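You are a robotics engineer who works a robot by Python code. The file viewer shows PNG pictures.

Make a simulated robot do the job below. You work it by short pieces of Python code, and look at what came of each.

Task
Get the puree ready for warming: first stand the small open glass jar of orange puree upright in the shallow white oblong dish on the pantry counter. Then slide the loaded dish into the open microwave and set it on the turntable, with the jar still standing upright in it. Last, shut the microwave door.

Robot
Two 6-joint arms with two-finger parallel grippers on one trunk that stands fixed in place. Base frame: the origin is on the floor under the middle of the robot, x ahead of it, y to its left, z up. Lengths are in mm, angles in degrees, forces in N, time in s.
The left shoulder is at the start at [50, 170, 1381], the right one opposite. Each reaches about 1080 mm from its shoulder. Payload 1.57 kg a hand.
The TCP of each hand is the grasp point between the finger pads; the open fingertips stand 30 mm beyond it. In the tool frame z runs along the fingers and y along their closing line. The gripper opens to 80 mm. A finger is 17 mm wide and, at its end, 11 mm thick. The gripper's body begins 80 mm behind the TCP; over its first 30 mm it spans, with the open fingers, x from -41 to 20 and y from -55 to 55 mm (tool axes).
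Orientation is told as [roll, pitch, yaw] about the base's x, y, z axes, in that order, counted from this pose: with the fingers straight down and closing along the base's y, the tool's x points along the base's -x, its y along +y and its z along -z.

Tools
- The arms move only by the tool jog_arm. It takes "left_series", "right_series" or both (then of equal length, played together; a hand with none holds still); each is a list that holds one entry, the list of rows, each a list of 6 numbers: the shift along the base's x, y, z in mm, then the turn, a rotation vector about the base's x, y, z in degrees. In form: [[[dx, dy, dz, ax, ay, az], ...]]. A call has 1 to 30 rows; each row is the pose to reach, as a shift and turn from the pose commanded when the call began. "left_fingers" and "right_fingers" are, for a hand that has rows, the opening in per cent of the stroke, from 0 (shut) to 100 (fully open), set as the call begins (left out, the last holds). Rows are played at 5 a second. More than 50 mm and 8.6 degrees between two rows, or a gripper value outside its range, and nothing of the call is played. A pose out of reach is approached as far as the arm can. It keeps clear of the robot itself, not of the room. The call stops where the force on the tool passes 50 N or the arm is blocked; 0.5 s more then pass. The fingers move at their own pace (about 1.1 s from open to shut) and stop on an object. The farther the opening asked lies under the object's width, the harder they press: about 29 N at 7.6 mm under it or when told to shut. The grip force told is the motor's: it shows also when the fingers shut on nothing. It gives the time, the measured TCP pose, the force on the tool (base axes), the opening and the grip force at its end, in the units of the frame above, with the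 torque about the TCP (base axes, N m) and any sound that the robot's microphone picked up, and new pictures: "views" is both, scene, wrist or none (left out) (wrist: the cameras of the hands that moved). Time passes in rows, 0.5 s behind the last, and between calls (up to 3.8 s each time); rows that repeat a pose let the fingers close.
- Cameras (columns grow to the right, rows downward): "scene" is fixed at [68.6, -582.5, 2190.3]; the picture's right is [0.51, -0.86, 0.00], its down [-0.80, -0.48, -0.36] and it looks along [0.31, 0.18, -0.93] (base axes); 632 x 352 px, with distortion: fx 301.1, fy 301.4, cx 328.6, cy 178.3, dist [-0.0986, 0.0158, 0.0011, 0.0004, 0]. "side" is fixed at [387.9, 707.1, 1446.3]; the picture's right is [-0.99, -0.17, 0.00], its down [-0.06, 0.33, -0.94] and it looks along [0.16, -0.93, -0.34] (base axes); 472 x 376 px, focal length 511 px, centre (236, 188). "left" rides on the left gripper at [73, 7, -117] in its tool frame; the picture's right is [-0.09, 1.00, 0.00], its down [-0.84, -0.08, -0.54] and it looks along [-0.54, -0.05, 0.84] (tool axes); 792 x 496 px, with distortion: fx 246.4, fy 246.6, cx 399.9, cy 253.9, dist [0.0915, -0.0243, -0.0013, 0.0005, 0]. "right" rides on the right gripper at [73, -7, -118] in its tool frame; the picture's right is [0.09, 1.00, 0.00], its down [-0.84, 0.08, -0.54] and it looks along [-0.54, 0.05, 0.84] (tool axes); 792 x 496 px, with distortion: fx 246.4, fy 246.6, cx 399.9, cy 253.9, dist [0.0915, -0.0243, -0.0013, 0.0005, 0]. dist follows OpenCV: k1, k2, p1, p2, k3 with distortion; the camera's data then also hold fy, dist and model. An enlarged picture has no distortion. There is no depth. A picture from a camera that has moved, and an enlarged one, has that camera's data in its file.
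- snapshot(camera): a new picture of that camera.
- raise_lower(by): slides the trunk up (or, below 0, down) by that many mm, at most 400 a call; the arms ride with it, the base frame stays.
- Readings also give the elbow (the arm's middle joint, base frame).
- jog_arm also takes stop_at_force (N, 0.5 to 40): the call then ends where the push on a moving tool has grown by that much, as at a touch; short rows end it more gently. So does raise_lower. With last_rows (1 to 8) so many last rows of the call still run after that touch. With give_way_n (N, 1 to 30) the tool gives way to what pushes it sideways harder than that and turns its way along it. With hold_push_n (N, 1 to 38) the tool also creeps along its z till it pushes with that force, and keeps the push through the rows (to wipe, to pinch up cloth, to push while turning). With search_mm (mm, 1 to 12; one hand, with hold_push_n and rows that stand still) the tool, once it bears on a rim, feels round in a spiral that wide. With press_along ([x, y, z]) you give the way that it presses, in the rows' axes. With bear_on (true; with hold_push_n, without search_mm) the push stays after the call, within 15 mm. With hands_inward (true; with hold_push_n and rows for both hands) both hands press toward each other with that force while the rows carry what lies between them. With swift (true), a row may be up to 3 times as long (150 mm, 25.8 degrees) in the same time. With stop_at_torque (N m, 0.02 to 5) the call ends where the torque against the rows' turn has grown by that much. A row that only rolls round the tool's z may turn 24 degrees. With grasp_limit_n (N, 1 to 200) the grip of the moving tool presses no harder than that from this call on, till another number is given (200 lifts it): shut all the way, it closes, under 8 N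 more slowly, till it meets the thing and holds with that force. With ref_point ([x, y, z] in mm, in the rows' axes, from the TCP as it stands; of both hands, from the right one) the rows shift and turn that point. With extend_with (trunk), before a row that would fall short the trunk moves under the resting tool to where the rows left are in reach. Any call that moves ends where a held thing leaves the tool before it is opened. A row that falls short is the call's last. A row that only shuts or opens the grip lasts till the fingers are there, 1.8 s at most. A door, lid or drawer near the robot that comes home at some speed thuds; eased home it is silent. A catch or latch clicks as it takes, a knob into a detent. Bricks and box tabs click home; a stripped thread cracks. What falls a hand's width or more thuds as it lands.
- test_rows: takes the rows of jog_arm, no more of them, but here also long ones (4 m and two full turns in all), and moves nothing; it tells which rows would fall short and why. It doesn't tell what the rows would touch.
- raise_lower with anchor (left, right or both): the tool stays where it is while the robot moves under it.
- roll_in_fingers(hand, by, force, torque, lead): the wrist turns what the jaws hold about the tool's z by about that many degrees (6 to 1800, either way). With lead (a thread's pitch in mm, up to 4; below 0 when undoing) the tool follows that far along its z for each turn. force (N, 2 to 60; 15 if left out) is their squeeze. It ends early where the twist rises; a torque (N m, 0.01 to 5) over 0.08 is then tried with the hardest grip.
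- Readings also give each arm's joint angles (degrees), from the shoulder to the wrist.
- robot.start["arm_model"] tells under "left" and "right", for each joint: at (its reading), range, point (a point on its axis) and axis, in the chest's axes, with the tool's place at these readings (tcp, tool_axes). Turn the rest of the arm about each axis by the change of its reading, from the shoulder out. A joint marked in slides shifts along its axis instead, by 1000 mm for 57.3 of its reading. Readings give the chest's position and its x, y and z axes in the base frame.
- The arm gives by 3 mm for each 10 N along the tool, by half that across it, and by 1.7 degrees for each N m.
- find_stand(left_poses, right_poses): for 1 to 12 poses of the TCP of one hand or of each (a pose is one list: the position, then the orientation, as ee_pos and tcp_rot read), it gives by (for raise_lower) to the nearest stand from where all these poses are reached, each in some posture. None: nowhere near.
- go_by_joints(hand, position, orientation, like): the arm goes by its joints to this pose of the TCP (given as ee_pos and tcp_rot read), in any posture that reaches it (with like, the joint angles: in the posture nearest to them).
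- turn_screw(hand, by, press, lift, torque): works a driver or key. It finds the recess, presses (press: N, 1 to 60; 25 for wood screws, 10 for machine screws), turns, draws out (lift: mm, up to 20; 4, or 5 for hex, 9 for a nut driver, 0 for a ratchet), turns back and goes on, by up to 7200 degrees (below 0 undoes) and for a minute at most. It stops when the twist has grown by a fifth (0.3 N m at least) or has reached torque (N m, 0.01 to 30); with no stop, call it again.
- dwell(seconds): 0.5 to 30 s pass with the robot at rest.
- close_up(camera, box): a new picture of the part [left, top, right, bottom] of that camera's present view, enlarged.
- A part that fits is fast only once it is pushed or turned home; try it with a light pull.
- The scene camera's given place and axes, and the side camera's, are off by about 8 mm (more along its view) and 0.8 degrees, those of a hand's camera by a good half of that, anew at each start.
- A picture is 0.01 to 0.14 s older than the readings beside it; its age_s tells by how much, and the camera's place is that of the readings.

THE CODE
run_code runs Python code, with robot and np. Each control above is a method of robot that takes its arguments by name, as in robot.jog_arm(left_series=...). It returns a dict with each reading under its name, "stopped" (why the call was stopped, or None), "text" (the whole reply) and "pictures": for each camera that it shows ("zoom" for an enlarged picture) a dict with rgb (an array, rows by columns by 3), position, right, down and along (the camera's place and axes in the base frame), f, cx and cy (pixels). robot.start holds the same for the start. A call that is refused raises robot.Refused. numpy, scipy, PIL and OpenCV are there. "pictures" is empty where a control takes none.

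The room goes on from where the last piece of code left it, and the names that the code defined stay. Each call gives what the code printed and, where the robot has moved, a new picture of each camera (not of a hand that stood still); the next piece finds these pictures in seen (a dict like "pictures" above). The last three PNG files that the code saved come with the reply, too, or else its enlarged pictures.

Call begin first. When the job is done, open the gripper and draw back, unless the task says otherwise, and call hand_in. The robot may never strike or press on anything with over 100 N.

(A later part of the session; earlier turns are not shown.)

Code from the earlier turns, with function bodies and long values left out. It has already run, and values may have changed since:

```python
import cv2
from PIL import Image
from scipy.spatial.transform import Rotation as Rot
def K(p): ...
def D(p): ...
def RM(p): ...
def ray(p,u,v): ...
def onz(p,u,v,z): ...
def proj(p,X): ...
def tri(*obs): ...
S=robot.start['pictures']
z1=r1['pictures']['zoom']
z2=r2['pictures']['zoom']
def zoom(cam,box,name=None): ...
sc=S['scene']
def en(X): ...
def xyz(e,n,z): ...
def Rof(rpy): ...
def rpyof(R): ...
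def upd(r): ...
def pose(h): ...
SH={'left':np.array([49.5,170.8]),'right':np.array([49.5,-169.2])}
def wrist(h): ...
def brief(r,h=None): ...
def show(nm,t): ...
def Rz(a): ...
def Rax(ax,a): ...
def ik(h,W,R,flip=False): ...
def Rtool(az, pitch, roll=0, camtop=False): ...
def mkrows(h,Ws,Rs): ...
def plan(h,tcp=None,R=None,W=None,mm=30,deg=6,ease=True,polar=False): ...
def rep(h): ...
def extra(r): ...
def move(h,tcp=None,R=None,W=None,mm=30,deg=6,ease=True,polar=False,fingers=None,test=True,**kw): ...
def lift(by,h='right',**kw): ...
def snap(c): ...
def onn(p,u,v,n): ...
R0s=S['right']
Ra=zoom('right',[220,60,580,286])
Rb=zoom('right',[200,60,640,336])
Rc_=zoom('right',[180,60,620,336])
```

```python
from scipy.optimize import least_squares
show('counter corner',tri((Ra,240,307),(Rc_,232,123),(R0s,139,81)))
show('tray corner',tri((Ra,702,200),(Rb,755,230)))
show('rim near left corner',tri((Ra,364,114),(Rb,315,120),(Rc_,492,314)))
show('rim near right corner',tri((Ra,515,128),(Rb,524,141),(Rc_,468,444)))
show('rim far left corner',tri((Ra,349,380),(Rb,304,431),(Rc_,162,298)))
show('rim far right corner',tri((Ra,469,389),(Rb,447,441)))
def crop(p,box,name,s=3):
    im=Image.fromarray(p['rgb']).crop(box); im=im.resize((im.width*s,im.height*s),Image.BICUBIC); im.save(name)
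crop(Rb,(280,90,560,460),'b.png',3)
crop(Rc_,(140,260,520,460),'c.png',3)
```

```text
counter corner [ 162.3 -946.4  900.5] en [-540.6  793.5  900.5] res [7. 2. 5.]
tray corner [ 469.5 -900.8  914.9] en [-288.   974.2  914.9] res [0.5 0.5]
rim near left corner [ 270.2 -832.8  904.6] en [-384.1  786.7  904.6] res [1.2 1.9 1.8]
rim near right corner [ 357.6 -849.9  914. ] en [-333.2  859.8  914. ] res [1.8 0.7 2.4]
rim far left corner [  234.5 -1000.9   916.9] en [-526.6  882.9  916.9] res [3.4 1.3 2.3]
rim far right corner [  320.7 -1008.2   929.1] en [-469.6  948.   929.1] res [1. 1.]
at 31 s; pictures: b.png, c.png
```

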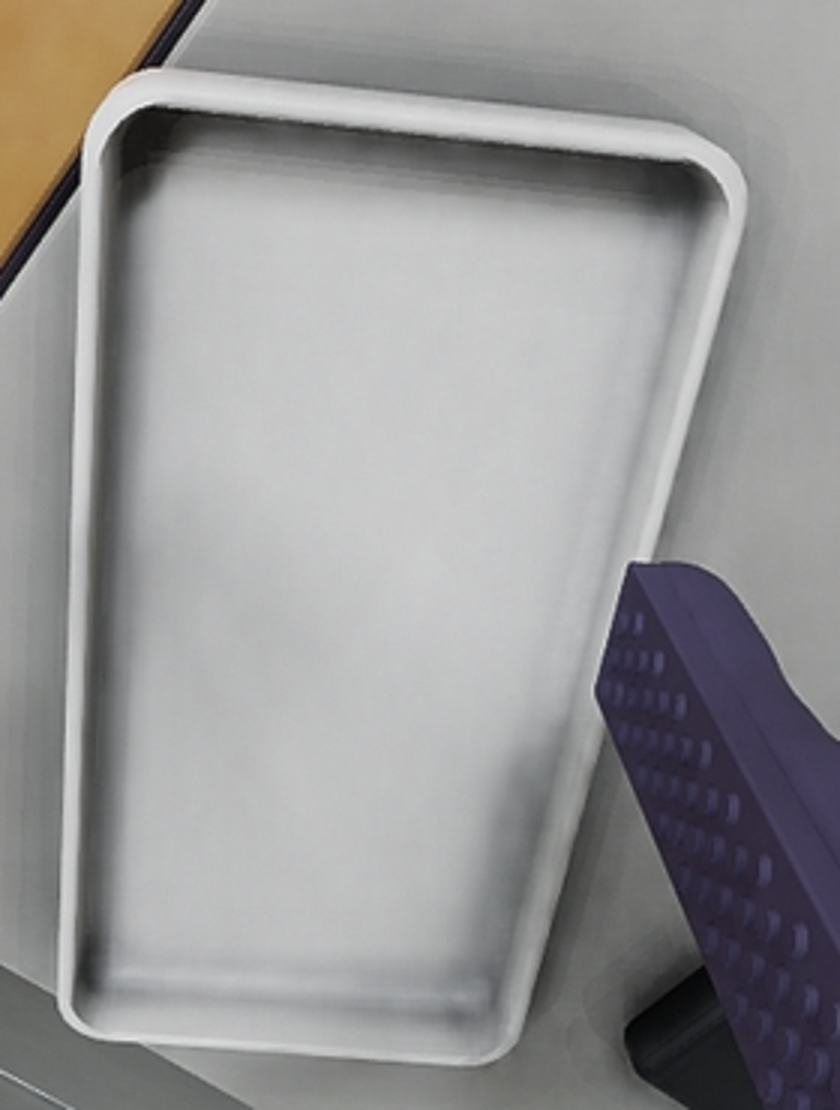

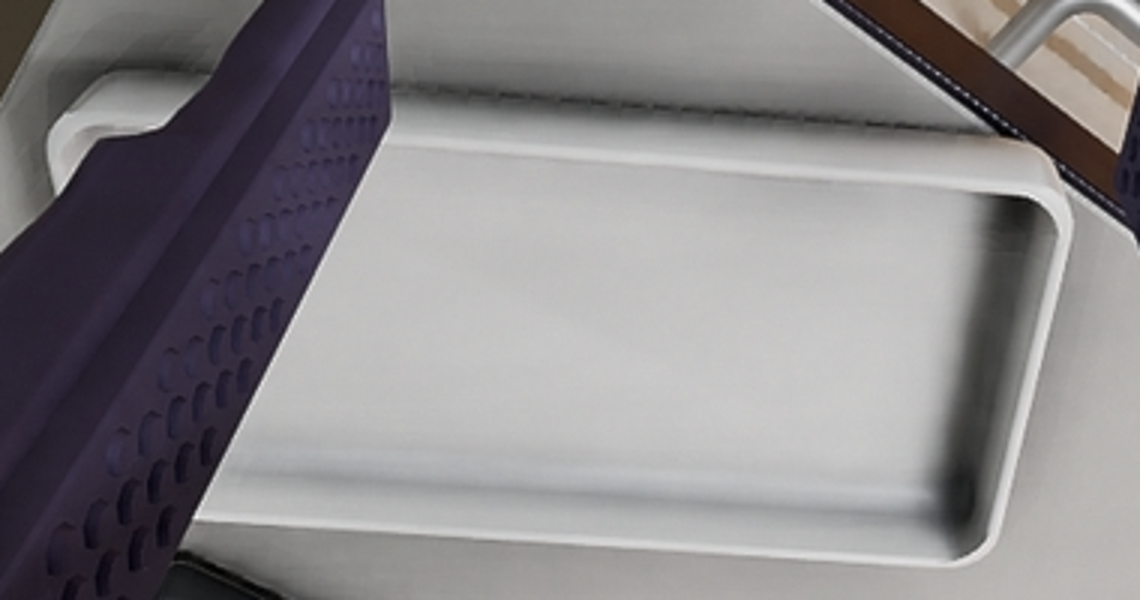

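```python
obs=[(Rb,308,156.7,'Lo'),(Rb,300,406.7,'Lo'),(Rb,527.3,170,'Ro'),(Rb,501.7,263.3,'Ro'),(Rb,458.3,420,'Ro'),(Rb,323.3,437.7,'Fo'),(Rb,430,444.7,'Fo'),(Rb,346.7,126,'Ni'),(Rb,496.7,143.3,'Ni'),
(Rc_,213.3,434,'Ro'),(Rc_,446.7,448.7,'Ro'),(Rc_,496,343.3,'No'),(Rc_,474,433.3,'No'),(Rc_,280,309.3,'Li'),(Rc_,460,323.3,'Li'),
(Ra,357,140,'Lo'),(Ra,346,365,'Lo'),(Ra,518,150,'Ro'),(Ra,474,375,'Ro'),(Ra,370,386,'Fo'),(Ra,455,392,'Fo'),(Ra,385,116,'Ni'),(Ra,495,128,'Ni')]
def fitdish(obs,x0,t=3.0,fix=None):
    def res(x):
        cx,cy,th,Ln,Wd,z=x; a=np.array([np.cos(np.radians(th)),np.sin(np.radians(th))]); b=np.array([-a[1],a[0]]); out=[]
        for p,u,v,k in obs:
            X=onz(p,u,v,z)[:2]-[cx,cy]; tt=t if k[1]=='i' else 0
            out.append({'R':X@b-(Wd/2-tt),'L':X@b+(Wd/2-tt),'F':X@a-(Ln/2-tt),'N':X@a+(Ln/2-tt)}[k[0]])
        return out
    s=least_squares(res,x0); return s.x,np.array(res(s.x))
dish,rr=fitdish(obs,[295,-925,-102,175,90,922]); print(dish,rr)
print('bottom edge of near wall in Rc_',[onz(Rc_,140+u/3,260+v/3,z) for z in (895,900) for u,v in[(420,92),(950,131)]])
r=lift(60)
r=move('right',W=xyz(-130,850,0),R=Rtool(-46,90))
Ja=zoom('right',[250,130,590,343])
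```

```text
[ 296.1 -925.2 -102.   176.2   94.   918.5] [-0.7 -1.2  0.7  0.7  0.4  2.9  2.5 -1.3 -0.6  0.1 -0.3  2.9  3.  -0.1 -0.   0.7  1.2 -0.5 -1.  -2.2 -3.2 -2.  -2. ]
bottom edge of near wall in Rc_ [array([ 247.2, -950. ,  895. ]), array([ 267.2, -852.7,  895. ]), array([ 244.9, -948.3,  900. ]), array([ 264.5, -853.1,  900. ])]
right t 32.5 tcp [ 215.5 -880.1 1069.1] en [-456.4  782.8 1069.1] rpy [-0.1, 0.0, -12.3] W en [-456.   782.6 1289.1] 
   F [0.0, 0.3, -0.2] M [0.03, 0.01, -0.02] w 79.9 gf 0.0 q [76.8, 0.0, 9.9, 8.9, -0.1, -89.8, -64.5] stopped None
  >> right joints allow a turn about the tool's z of: [170.0, -160.0]
right t 36.2 tcp [ 497.5 -699.8 1070.9] en [-128.3  849.  1070.9] rpy [-0.1, -0.1, -46.1] W en [-127.9  848.6 1290.9] 
   F [-0.3, -0.2, -0.4] M [0.05, 0.01, -0.01] w 79.9 gf 0.1 q [49.8, 0.0, 8.9, 7.9, -0.1, -89.9, -3.7] stopped None
at 36 s; pictures: scene, right, left, side, 045_zoom.png
```

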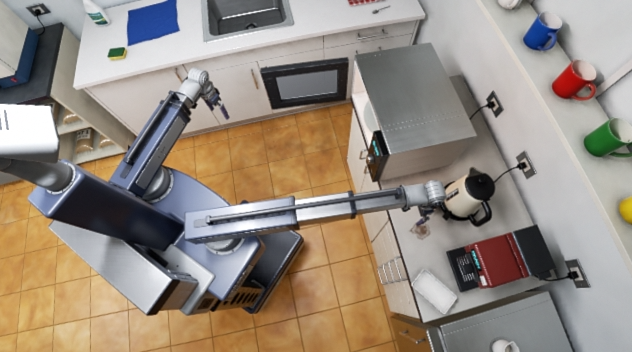

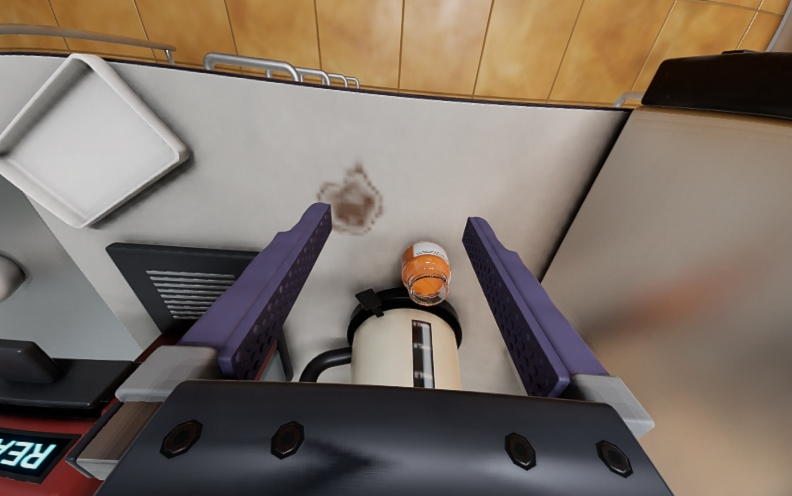

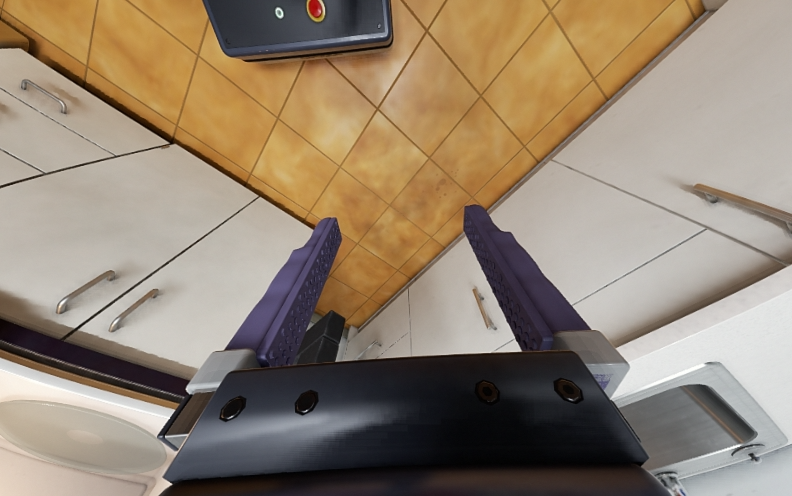

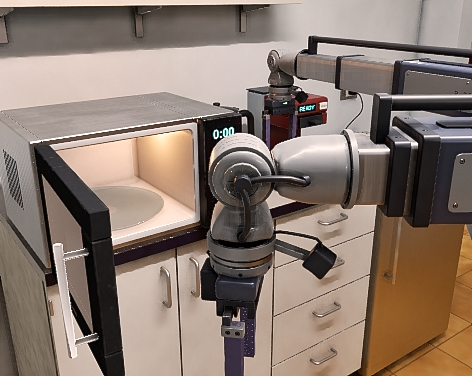

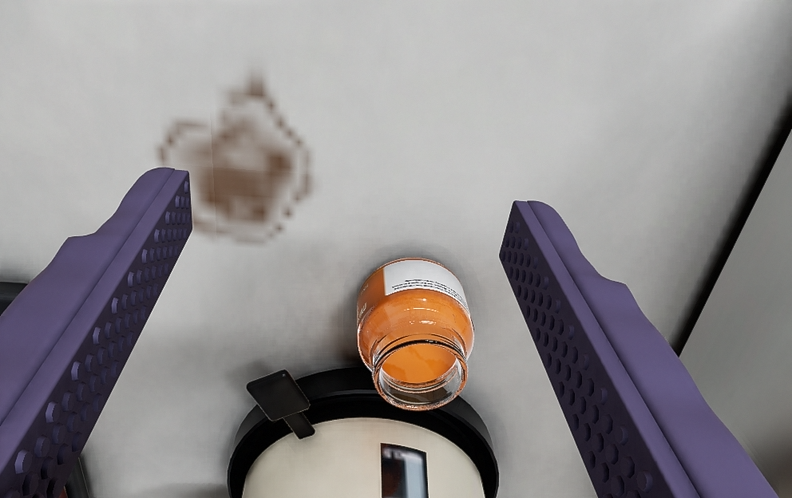

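```python
r=move('right',W=xyz(-95,930,0),R=Rtool(-46,90))
Jb=zoom('right',[300,130,500,255])
r=move('right',W=xyz(-130,800,0),R=Rtool(-30,70))
r=lift(-70)
Jc=zoom('right',[290,140,510,278])
```

```text
>> right joints allow a turn about the tool's z of: [170.0, -170.0]
right t 37.6 tcp [ 577.5 -737.1 1069.4] en [ -96.6  931.4 1069.4] rpy [0.0, 0.0, -45.9] W en [ -96.6  931.4 1289.4] 
   F [-0.6, 0.1, 0.0] M [-0.01, 0.02, 0.02] w 79.9 gf 0.0 q [47.0, 0.0, 11.1, 10.2, -0.1, -89.9, -1.0] stopped None
  >> right joints allow a turn about the tool's z of: [190.0, -150.0]
right t 40.8 tcp [ 527.7 -700.6 1082.6] en [-107.1  870.5 1082.6] rpy [0.3, -19.8, -30.2] W en [-128.5  799.1 1289.6] 
   F [-0.6, 0.7, -0.1] M [0.01, 0.01, 0.01] w 79.9 gf 0.0 q [50.2, 0.0, 7.4, 6.5, 7.4, -71.5, -21.3] stopped None
right t 42.2 tcp [ 527.2 -701.  1012.8] en [-107.7  870.5 1012.8] rpy [0.1, -20.0, -30.1] W en [-128.7  798.2 1219.5] 
   F [-0.3, 0.3, 0.8] M [-0.01, 0.02, -0.01] w 79.9 gf 0.0 q [50.2, 0.0, 7.4, 6.5, 7.2, -71.2, -21.3] stopped None
at 42 s; pictures: scene, right, left, side, 049_zoom.png, 053_zoom.png
```

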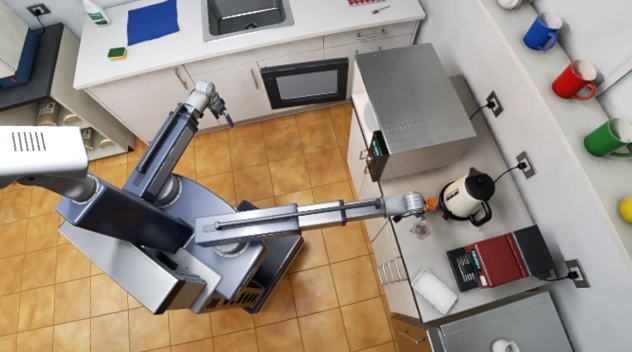

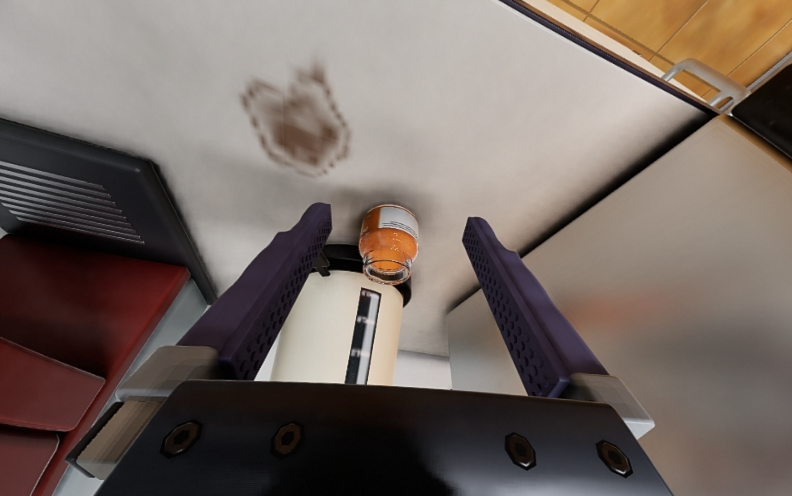

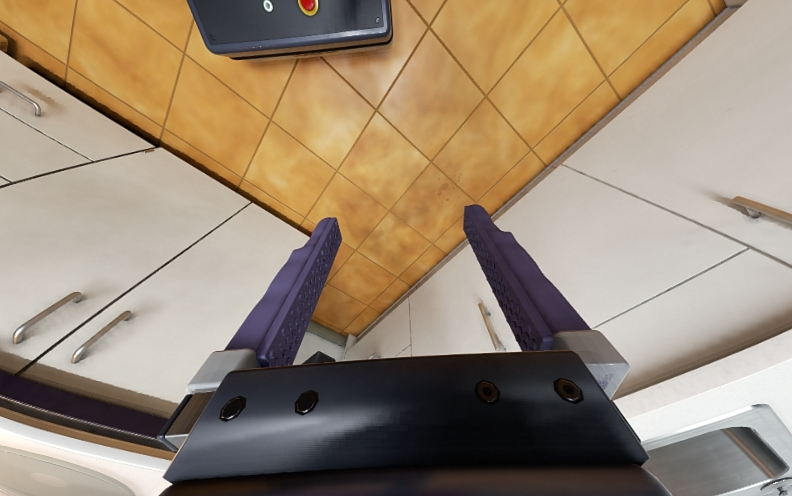

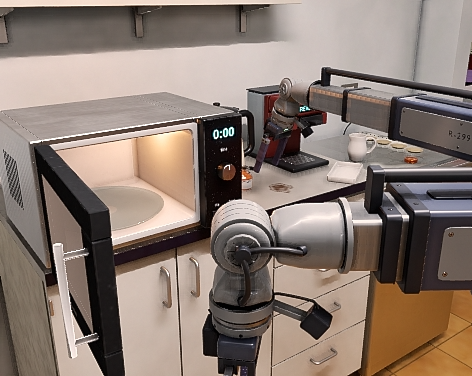

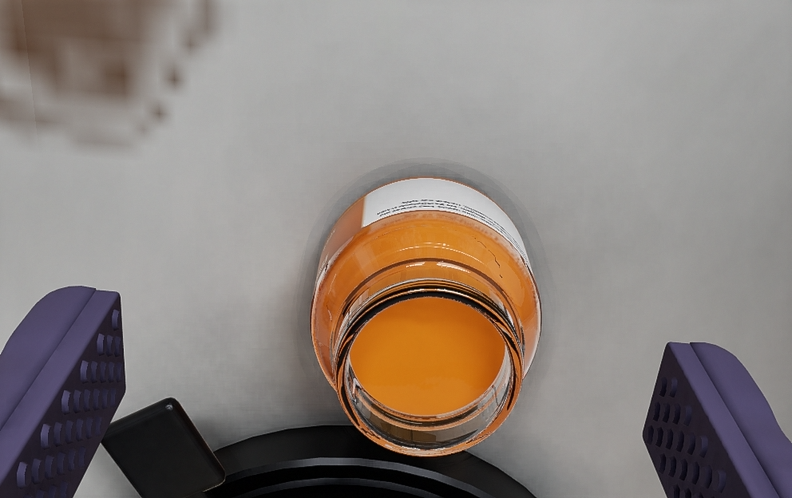

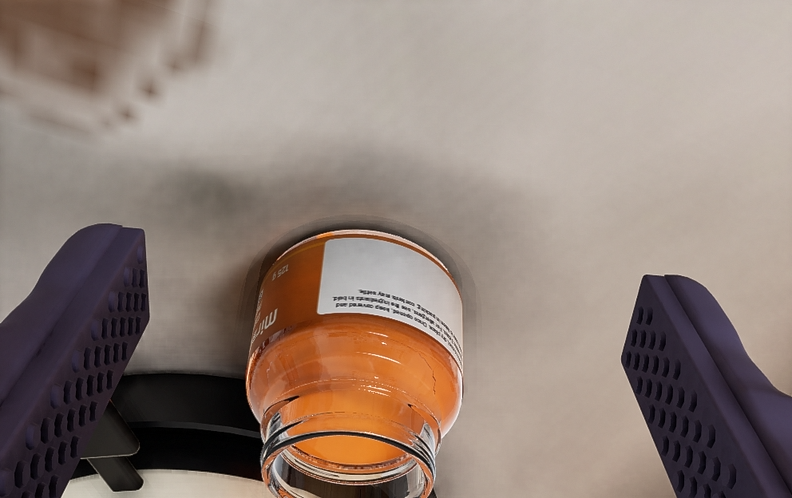

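```python
Jcf=seen['right']
show('rim centre',tri((Ja,420,376),(Jb,430,374),(Jc,348,472)))
show('label top corner',tri((Ja,386,294),(Jb,363,226),(Jc,318,313)))
show('label bottom corner',tri((Ja,384,266),(Jb,366,196),(Jc,326,240)))
show('kettle lever hole',tri((Ja,285,374),(Jb,170,407)))
for z in (960,965,970):
    P=[onz(Jb,*uv,z) for uv in[(336,372),(524,372),(430,291),(430,456)]]
    print(z,[en(x) for x in P],np.linalg.norm(P[0]-P[1]))
for z in (935,945):
    P=[onz(Jb,*uv,z) for uv in[(311,315),(541,315)]]
    print(z,[en(x) for x in P],np.linalg.norm(P[0]-P[1]))
for z in (895,900):
    print('foot',z,en(onz(Jb,425,177,z)),en(onz(Jc,355,229,z)),en(onz(Ja,412,257,z)))
    print('kettle base',en(onz(Jb,340,426,z+15)),en(onz(Ja,360,368,z+15)))
for uv in[(330,497),(420,470)]: pass
```

```text
rim centre [ 608.7 -754.4  966.6] en [-86.1 965.5 966.6] res [2.5 1.  1.5]
label top corner [ 576.4 -748.4  937.8] en [-105.3  938.7  937.8] res [2.3 1.  1.3]
label bottom corner [ 576.8 -748.7  909.3] en [-105.2  939.3  909.3] res [2.5 1.1 1.3]
kettle lever hole [ 576.5 -817.5  949.7] en [-153.2  988.5  949.7] res [1.6 1.6]
960 [array([-110.2,  969.6,  960. ]), array([-62.6, 965.1, 960. ]), array([-88.8, 945.8, 960. ]), array([-83.6, 992. , 960. ])] 47.74105023062965
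965 [array([-110. ,  967.1,  965. ]), array([-63.6, 962.7, 965. ]), array([-89.2, 943.8, 965. ]), array([-84.1, 989.1, 965. ])] 46.69087314680593
970 [array([-109.9,  964.6,  970. ]), array([-64.5, 960.3, 970. ]), array([-89.5, 941.9, 970. ]), array([-84.6, 986.1, 970. ])] 45.64069606298209
935 [array([-118.6,  965.4,  935. ]), array([-56.2, 959.5, 935. ])] 62.66883270042425
945 [array([-118. ,  961.1,  945. ]), array([-58.1, 955.5, 945. ])] 60.18493128542525
foot 895 [-89.6 936.3 895. ] [-97.  944.1 895. ] [-85.8 940.6 895. ]
kettle base [-109.  1013.2  910. ] [-108.6 1013.4  910. ]
foot 900 [-89.9 934.9 900. ] [-98.1 939.8 900. ] [-86.6 937.8 900. ]
kettle base [-108.9 1010.4  915. ] [-109.1 1009.1  915. ]
at 42 s; pictures: none, as the robot has not moved
```

```python
r=lift(50)
r=move('right',W=xyz(-86.5,964,0),R=Rtool(-62,90))
r=lift(1010-pose('right')[0][2])
Jd=zoom('right',[280,140,520,290])
p,R=pose('right')
print(proj(Jd,[xyz(-86.5,965,966.5)]))
print('finger tips',proj(seen['right'],[[0,0,0]]) if False else proj(Jd,[p+R@np.array([sx*8.5,sy*40,30]) for sx in(1,-1) for sy in(-1,1)]))
```

```text
right t 43.4 tcp [ 527.3 -700.8 1063.4] en [-107.5  870.4 1063.4] rpy [0.1, -20.1, -30.1] W en [-128.6  797.8 1270. ] 
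   F [0.4, -0.4, 0.2] M [0.0, -0.02, -0.01] w 79.9 gf 0.0 q [50.2, 0.0, 7.4, 6.5, 7.3, -71.1, -21.3] stopped None
  >> right joints allow a turn about the tool's z of: [150.0, -180.0]
right t 46.3 tcp [ 608.1 -754.6 1048.6] en [ -86.8  965.2 1048.6] rpy [0.0, 0.0, -61.7] W en [ -86.8  965.2 1268.6] 
   F [0.5, 0.4, 0.5] M [-0.04, -0.02, -0.01] w 79.9 gf 0.0 q [46.3, 0.0, 12.1, 11.2, 0.0, -89.9, 15.4] stopped None
right t 47.3 tcp [ 607.6 -754.7 1012.1] en [ -87.2  965.  1012.1] rpy [0.0, -0.1, -61.7] W en [ -87.1  964.6 1232.1] 
   F [-0.6, -0.5, 0.2] M [0.01, -0.01, 0.0] w 79.9 gf 0.1 q [46.3, 0.0, 12.1, 11.2, 0.0, -89.9, 15.3] stopped None
[[398.1 246.3]]
finger tips [[188.1 221.4]
 [604.4 257.5]
 [191.7 301.1]
 [585.4 333.3]]
at 47 s; pictures: scene, right, left, side, 059_zoom.png
```

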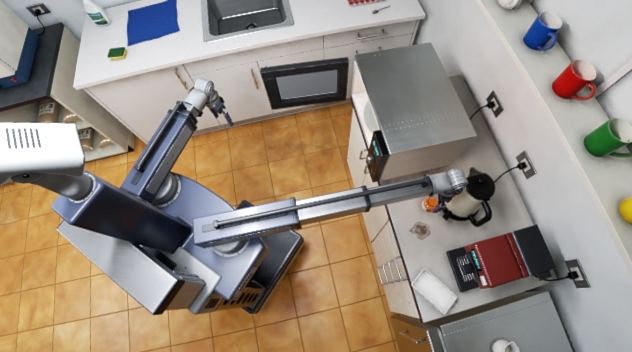

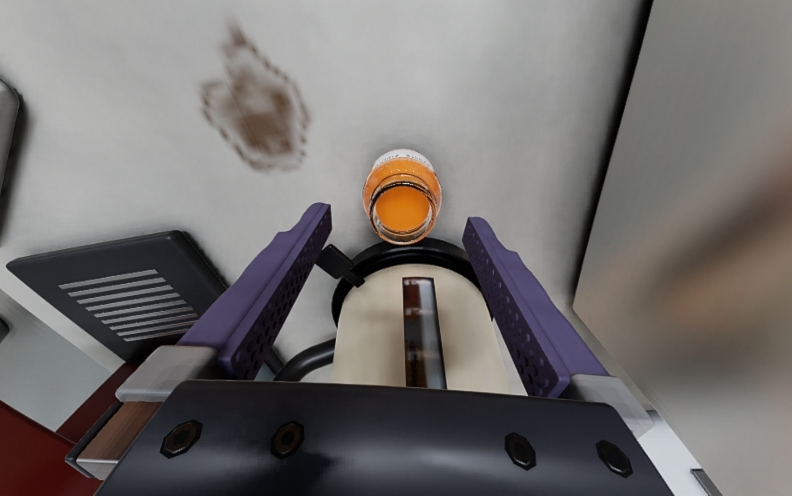

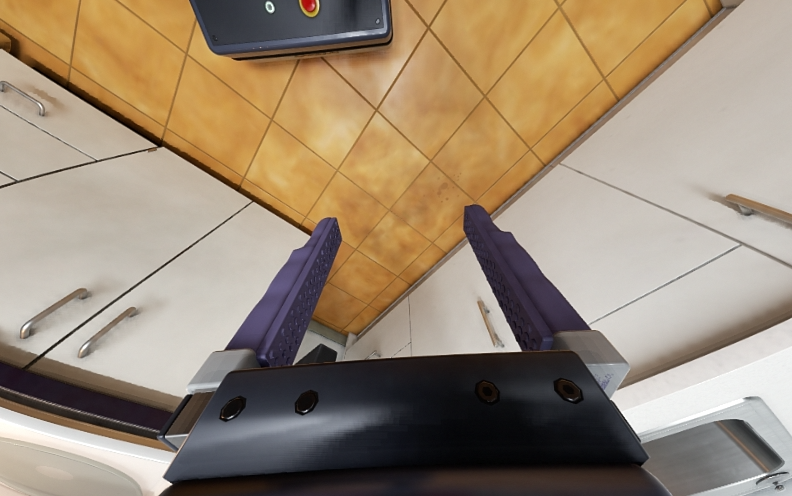

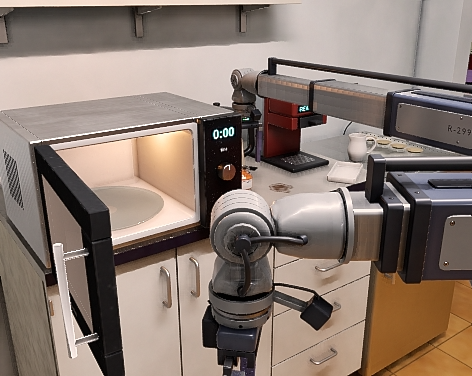

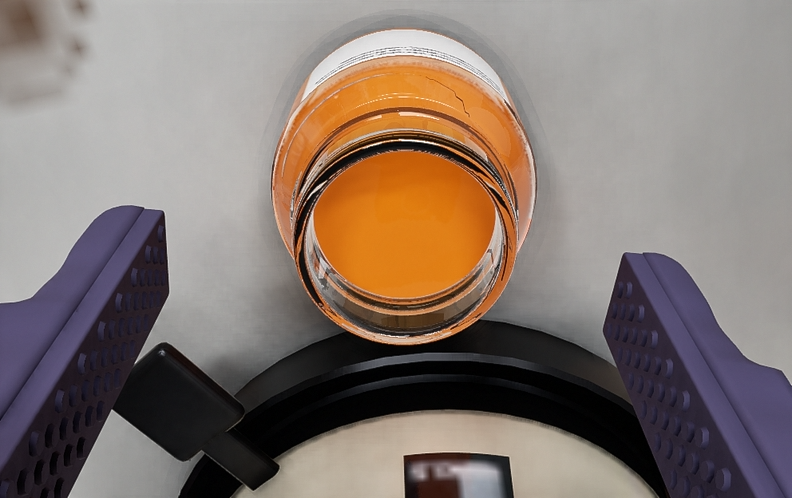

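```python
def corr(p,c):
    q=dict(p); M=RM(p); q['position']=np.array(p['position'],float)+M.T@c[:3]
    M2=Rot.from_rotvec(np.radians(c[3:6])).as_matrix()@M
    q['right'],q['down'],q['along']=M2; return q
pJ,RJ=pose('right')
tipP=[pJ+RJ@np.array([sx*8.5,sy*40,30]) for sx in(1,-1) for sy in(-1,1)]
tipU=np.array([(164,210),(624,253),(169,293),(603,330)],float)
tracks=[[(Ra,240,307),(Rc_,232,123),(R0s,139,81)],
[(Ra,702,200),(Rb,755,230)],
[(Ja,420,376),(Jb,430,374),(Jc,348,472),(Jd,405,241)],
[(Ja,386,294),(Jb,363,226),(Jc,318,313)],
[(Ja,384,266),(Jb,366,196),(Jc,326,240)],
[(Ja,285,374),(Jb,170,407),(Jd,163,353)],
[(Ja,380,444),(Jd,404,456)],[(Ja,425,452),(Jd,511,458)],
[(Jb,501,277),(Jc,437,390),(Jd,468,116)],
[(Ra,690,279),(Rb,734,326)],[(Ra,763,353),(Rb,792,399)][:1]+[],
]
tracks=[t for t in tracks if len(t)>1]
def res(x,wt=1.0):
    c=x[:6]; out=[]
    for t in tracks:
        o=[(corr(p,c),u,v) for p,u,v in t]; X,_=tri(*o)
        for p,u,v in o:
            dist=np.linalg.norm(X-p['position'])
            out+=list((proj(p,X)[0]-[u,v])/p['f']*dist)
    q=corr(Jd,c); out+=list(wt*((proj(q,tipP)-tipU)/q['f']*165).ravel())
    cx,cy,th,Ln,Wd,z=x[6:]; a=np.array([np.cos(np.radians(th)),np.sin(np.radians(th))]); b=np.array([-a[1],a[0]])
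    for p,u,v,k in obs:
        X=onz(corr(p,c),u,v,z)[:2]-[cx,cy]; tt=3 if k[1]=='i' else 0
        out.append({'R':X@b-(Wd/2-tt),'L':X@b+(Wd/2-tt),'F':X@a-(Ln/2-tt),'N':X@a+(Ln/2-tt)}[k[0]])
    out+=list(c/np.array([5,5,10,.5,.5,.5])*0.7)
    return np.array(out)
for wt in(0,1):
    s=least_squares(res,np.r_[np.zeros(6),dish],args=(wt,)); print(wt,np.round(s.x,2).tolist(),np.sqrt(np.mean(s.fun**2)),np.sqrt(np.mean(res(np.r_[np.zeros(6),dish],wt)**2)))
cR=s.x[:6]; dish=s.x[6:]
print(s.fun)
CR=lambda p:corr(p,cR)
for t in tracks: show('',tri(*[(CR(p),u,v) for p,u,v in t]))
print(proj(CR(Jd),tipP))
```

```text
0 [0.81, -0.33, 11.47, 0.45, 0.24, -0.13, 294.85, -928.08, -102.18, 171.17, 90.08, 920.24] 0.5201817256014925 1.9641038630740082
1 [0.98, -1.64, 13.9, 0.43, 0.26, -0.1, 294.88, -928.08, -102.17, 171.07, 90.01, 917.62] 0.5492890227665382 2.1758525498918115
[ 0.2 -0.2 -0.1 -0.9 -0.2  0.9  0.1 -0.1 -0.1  0.1 -0.6 -0.5  1.  -0.2  0.1  0.2 -0.5  0.6 -0.9  0.7  1.2 -0.6 -0.2 -0.2 -1.1  0.9  1.4 -0.7 -0.2
 -0.3 -1.4  0.6  1.4 -0.  -0.1 -0.6 -0.1  0.1  0.1 -0.1 -0.2  0.2  0.2 -0.2  1.4  0.4 -0.9 -0.2 -0.6 -0.4  0.2 -0.2 -0.3  0.2  0.3 -0.  -0.3 -0.9
  0.5  0.9 -0.4  0.3 -0.2 -1.  -0.   0.  -0.1  0.2 -0.3 -0.8 -0.1  0.3 -0.3  0.1  0.1  0.1  0.   0.4  0.7  0.2 -0.1  0.5 -0.5  0.3  0.4  0.1 -0.2
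  1.   0.6  0.4 -0.1]
 [ 167.6 -946.6  894.8] en [-537.   797.3  894.8] res [0.3 0.7 0.6]
 [ 468.4 -909.8  902.2] en [-295.1  979.9  902.2] res [0.1 0.1]
 [ 610.8 -756.1  962.9] en [-85.9 968.2 962.9] res [0.7 1.  0.2 0.8]
 [ 579.9 -750.8  934.7] en [-104.4  942.9  934.7] res [1.1 1.3 0.3]
 [ 580.5 -751.3  907.1] en [-104.3  943.7  907.1] res [1.4 1.5 0.4]
 [ 582.7 -823.7  937.6] en [-153.   997.3  937.6] res [1.5 1.3 0.6]
 [ 647.  -809.5  950.3] en [ -97.  1031.8  950.3] res [0.2 0.2]
 [ 673.  -797.4  945.8] en [ -69.9 1041.1  945.8] res [0.2 0.2]
 [ 610.5 -732.1  943.1] en [-69.4 950.7 943.1] res [1.4 0.9 0.7]
 [ 461.8 -953.1  917.9] en [-329.9 1006.4  917.9] res [0.3 0.3]
[[165.7 210. ]
 [622.7 248.5]
 [171.4 297.4]
 [601.1 331.5]]
at 47 s; pictures: none, as the robot has not moved
```

```python
r=move('right',W=np.array([610.6,-755.8,0]),R=Rtool(-62,90))
r=lift(942-pose('right')[0][2],stop_at_force=5)
Je=zoom('right',[260,130,540,305])
```

```text
>> right joints allow a turn about the tool's z of: [150.0, -180.0]
right t 47.8 tcp [ 610.9 -757.  1010.7] en [ -86.4  968.9 1010.7] rpy [-0.1, 0.0, -62.2] W en [ -86.   969.  1230.7] 
   F [-0.1, -0.2, 0.2] M [0.0, -0.02, -0.01] w 79.9 gf 0.1 q [46.2, 0.0, 12.2, 11.3, 0.0, -89.9, 15.9] stopped None
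right t 52.7 tcp [ 611.4 -755.3  942.2] en [-84.9 968.  942.2] rpy [-0.1, 0.0, -62.2] W en [ -84.5  968.1 1162.2] 
   F [0.4, 0.1, 0.5] M [0.0, -0.02, -0.01] w 79.9 gf 0.1 q [46.2, 0.0, 12.2, 11.3, 0.0, -89.9, 15.9] stopped None
at 53 s; pictures: scene, right, left, side, 064_zoom.png
```

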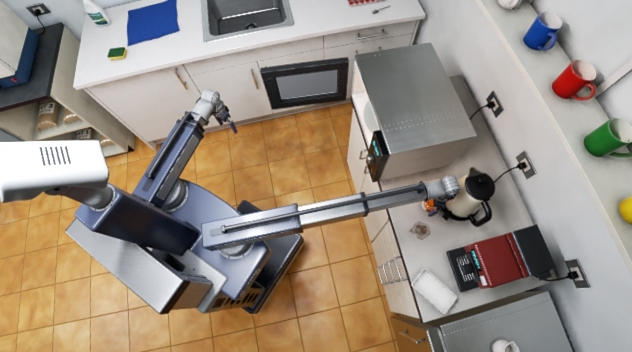

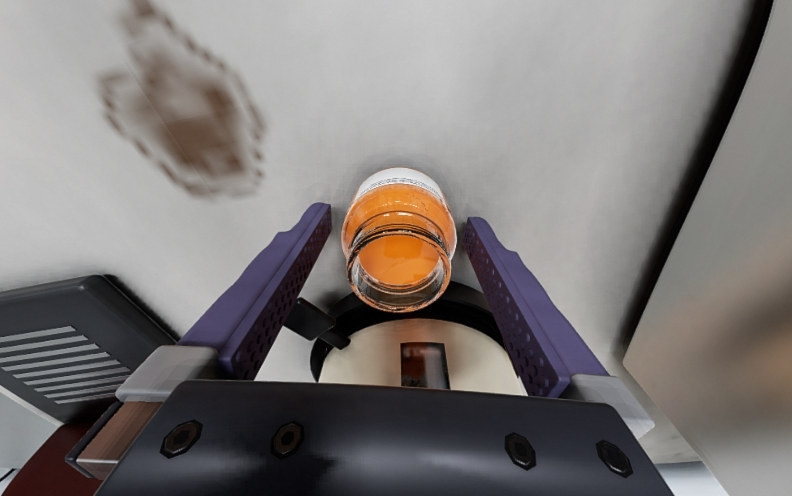

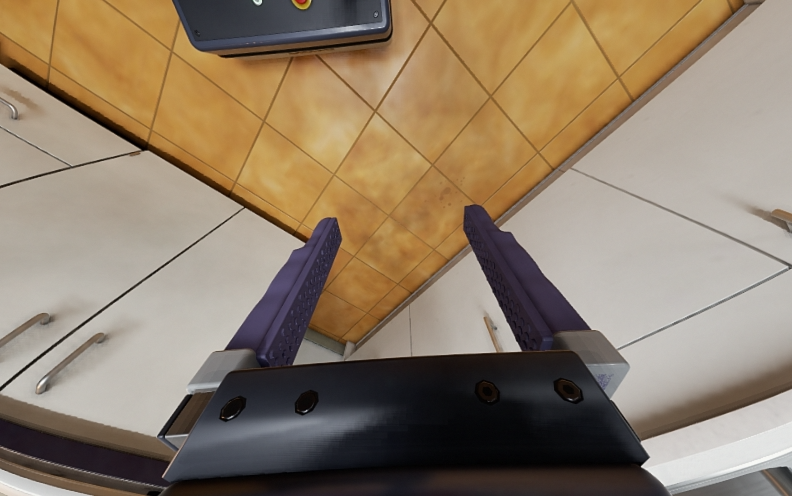

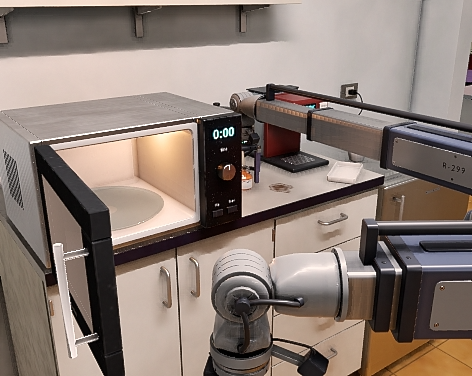

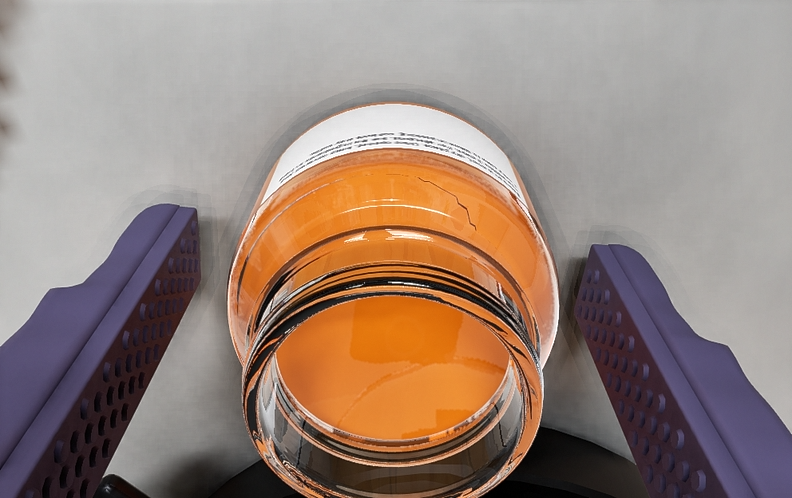

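```python
Jef=CR(seen['right'])
P=np.array([onz(Jef,*uv,963) for uv in[(346,268),(451,272),(399,231),(399,312)]]);print(P,P[:2].mean(0),P[2:].mean(0))
def grip(h,pct,n=8,**kw):
    r=upd(robot.jog_arm(**{h+'_series':[[[0,0,0,0,0,0]]*n],h+'_fingers':pct},**kw)); extra(r); rep(h); return r
def dwell(s=1,h='right'):
    r=upd(robot.dwell(seconds=s)); extra(r); rep(h); return r
dwell(1)
r=grip('right',0,n=9,grasp_limit_n=14)
zjar=pose('right')[0][2]
r=lift(25)
dwell(1)
```

```text
[[ 589.2 -763.5  963. ]
 [ 627.6 -741.   963. ]
 [ 598.3 -736.5  963. ]
 [ 622.1 -773.4  963. ]] [ 608.4 -752.2  963. ] [ 610.2 -754.9  963. ]
right t 53.7 tcp [ 611.3 -755.4  942.2] en [-85.  968.  942.2] rpy [-0.1, 0.0, -62.2] W en [ -84.6  968.1 1162.2] 
   F [-0.8, 0.2, -0.4] M [0.02, 0.0, 0.01] w 79.9 gf 0.1 q [46.2, 0.0, 12.2, 11.3, 0.0, -89.9, 15.9] stopped None
  >> right joints allow a turn about the tool's z of: [150.0, -180.0]
right t 56.9 tcp [ 611.2 -755.7  942.2] en [-85.3 968.2 942.2] rpy [0.1, 0.1, -62.2] W en [ -85.8  968.4 1162.2] 
   F [0.6, 1.2, 0.2] M [0.02, 0.01, 0.01] w 59.4 gf 13.4 q [46.3, 0.0, 12.2, 11.3, 0.1, -90.1, 15.9] stopped None
right t 57.9 tcp [ 611.2 -755.9  966.7] en [-85.4 968.3 966.7] rpy [0.1, 0.2, -62.2] W en [ -86.   969.  1186.7] 
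   F [-0.8, 0.3, -2.3] M [0.0, 0.01, -0.05] w 59.4 gf 12.7 q [46.3, 0.0, 12.2, 11.3, 0.1, -90.1, 15.9] stopped None
right t 58.9 tcp [ 611.2 -755.8  966.7] en [-85.4 968.3 966.7] rpy [0.1, 0.2, -62.2] W en [ -85.9  968.9 1186.7] 
   F [-0.5, 0.1, -1.5] M [0.01, -0.03, -0.01] w 59.4 gf 13.3 q [46.3, 0.0, 12.2, 11.3, 0.1, -90.1, 15.9] stopped None
at 59 s; pictures: scene, right, left, side
```

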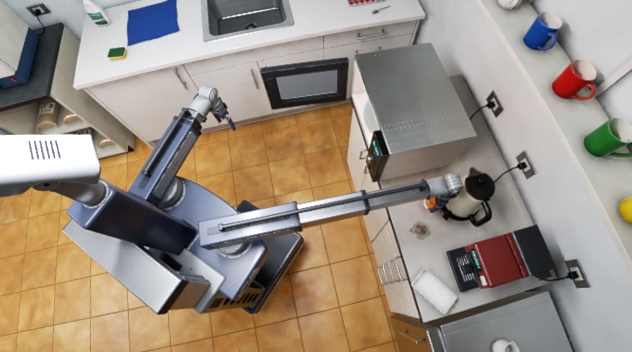

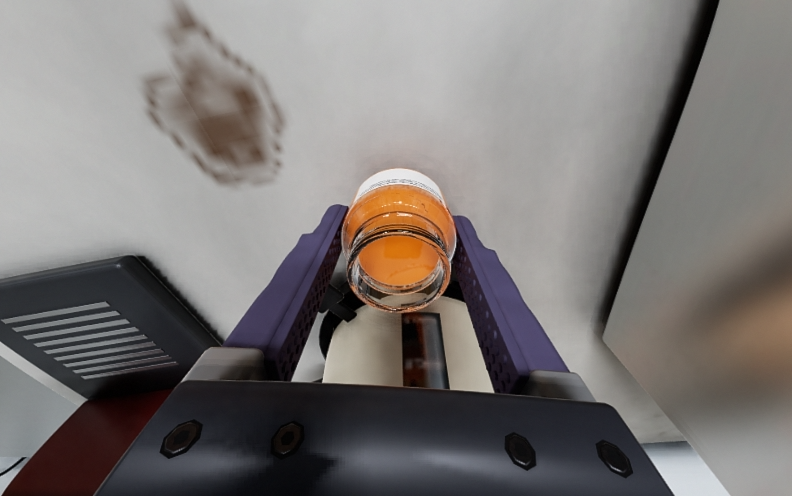

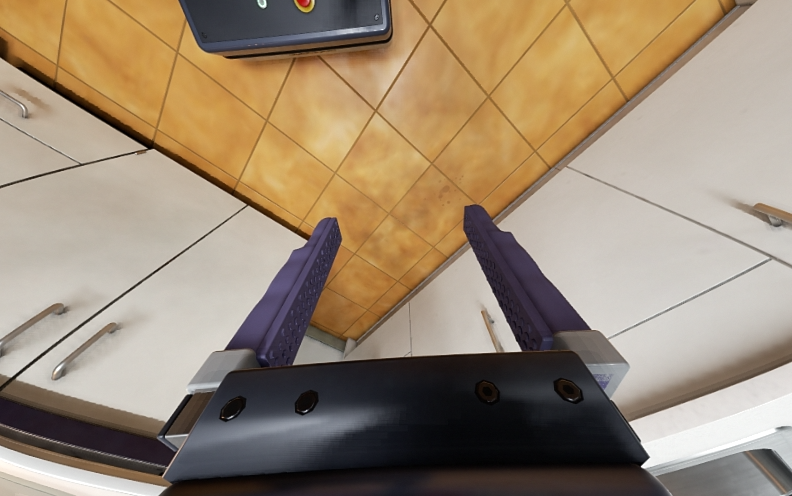

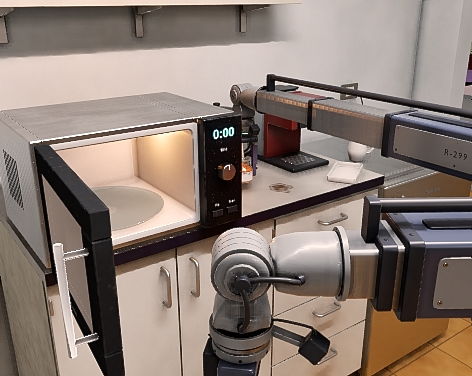

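```python
r=lift(30)
r=move('right',W=xyz(-120,870,0),mm=18,deg=4)
da=np.array([np.cos(np.radians(dish[2])),np.sin(np.radians(dish[2])),0]); db=np.array([-da[1],da[0],0]); dc=np.array([dish[0],dish[1],0])
tj=dc+27*da+3*db; print(tj,en(tj))
r=move('right',W=xyz(-400,860,0),R=Rtool(-12.2,90),mm=18,deg=4)
```

```text
right t 59.7 tcp [ 610.3 -756.2  999. ] en [-86.3 967.9 999. ] rpy [0.1, 0.2, -62.2] W en [ -86.9  968.5 1219. ] 
   F [-1.2, -1.2, -1.7] M [0.01, -0.01, -0.01] w 59.4 gf 12.8 q [46.3, 0.0, 12.2, 11.3, 0.1, -90.1, 15.8] stopped None
  >> right joints allow a turn about the tool's z of: [150.0, -180.0]
right t 61.8 tcp [ 519.  -708.7  997.8] en [-119.   870.3  997.8] rpy [0.1, 0.1, -62.2] W en [-119.4  870.6 1217.8] 
   F [-0.5, 0.0, -2.1] M [0.0, 0.06, 0.0] w 59.4 gf 12.7 q [48.9, 0.0, 9.4, 8.5, 0.1, -90.1, 13.2] stopped None
[ 292.1 -955.1    0. ] [-453.3  890.     0. ]
  >> right joints allow a turn about the tool's z of: [230.0, -110.0]
right t 66.8 tcp [ 309.  -896.8  997.8] en [-400.7  859.8  997.8] rpy [0.2, 0.1, -12.3] W en [-401.1  860.5 1217.8] 
   F [0.1, 0.1, -2.1] M [0.03, 0.0, 0.0] w 59.4 gf 12.6 q [70.4, 0.0, 11.0, 10.2, 0.0, -90.1, -58.1] stopped None
at 67 s; pictures: scene, right, left, side
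```

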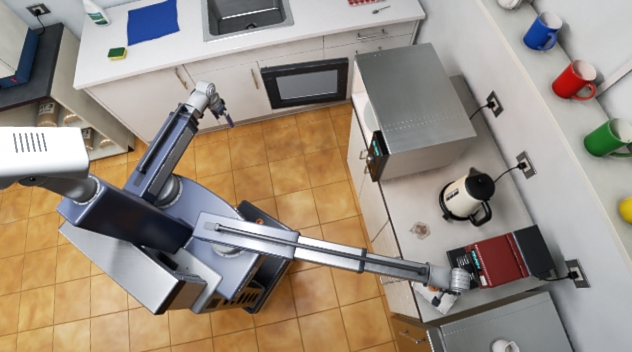

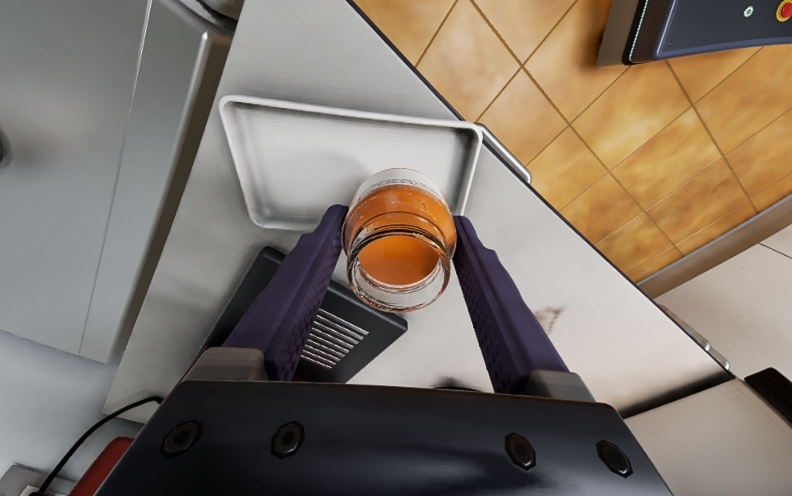

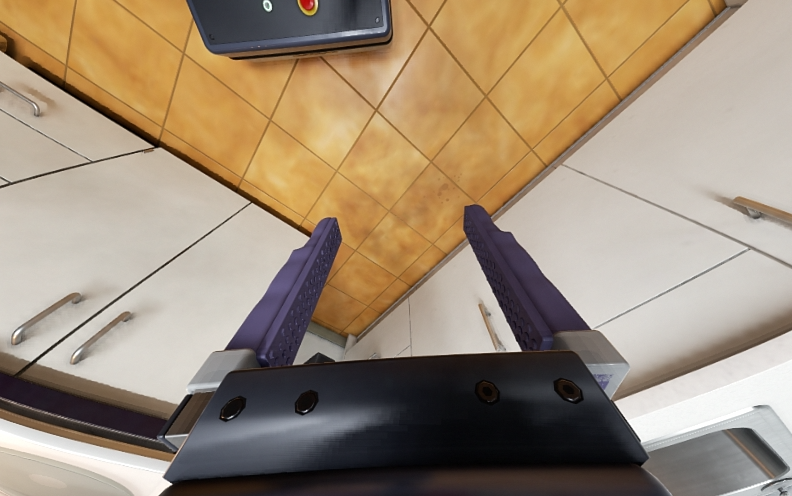

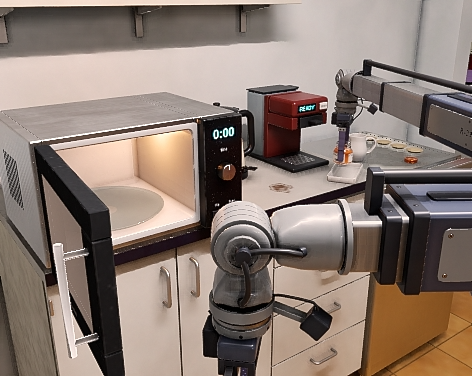

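```python
def dishpts(z,inset=0,d=None):
    d=dish if d is None else d
    a=np.array([np.cos(np.radians(d[2])),np.sin(np.radians(d[2])),0]); b=np.array([-a[1],a[0],0]); c=np.array([d[0],d[1],z])
    hl,hw=d[3]/2-inset,d[4]/2-inset; cs=[c+sa*hl*a+sb*hw*b for sa,sb in[(1,1),(1,-1),(-1,-1),(-1,1),(1,1)]]
    return np.vstack([np.linspace(cs[i],cs[i+1],20) for i in range(4)])
def circ(c,r,z): t=np.linspace(0,2*np.pi,60); return np.c_[c[0]+r*np.cos(t),c[1]+r*np.sin(t),np.full(60,z)]
def overlay(p,curves,name):
    im=np.ascontiguousarray(p['rgb']).copy(); cols=[(255,0,0),(0,160,0),(0,0,255),(255,0,255),(0,200,200),(200,200,0)]
    for i,c in enumerate(curves):
        uv=proj(p,c); cv2.polylines(im,[np.round(uv*16).astype(np.int32)],False,cols[i%6],1,cv2.LINE_AA,4)
    Image.fromarray(im).save(name)
r=move('right',W=tj,mm=12,deg=4)
r=lift(975-pose('right')[0][2],stop_at_force=4)
q=CR(zoom('right',[220,70,600,308])); p,R=pose('right')
overlay(q,[dishpts(dish[5]),circ(p,30.5,p[2]-46),circ(p,22.5,p[2]+21),circ(p,30.5,900)],'ov.png')
```

```text
>> right joints allow a turn about the tool's z of: [230.0, -110.0]
right t 68.9 tcp [ 292.4 -953.3  997. ] en [-451.9  888.9  997. ] rpy [0.2, 0.1, -12.3] W en [-452.3  889.6 1217. ] 
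   F [-0.1, 0.0, -2.0] M [0.01, -0.01, 0.05] w 59.4 gf 13.1 q [72.8, 0.0, 12.4, 11.6, 0.0, -90.0, -60.5] stopped None
right t 70.8 tcp [ 291.5 -953.2  976.5] en [-452.5  888.2  976.5] rpy [0.2, 0.1, -12.3] W en [-452.9  888.9 1196.5] 
   F [-0.8, -0.4, -1.6] M [0.03, -0.02, 0.01] w 59.4 gf 13.1 q [72.8, 0.0, 12.4, 11.6, 0.0, -90.0, -60.5] stopped None
at 71 s; pictures: scene, right, left, side, ov.png
```

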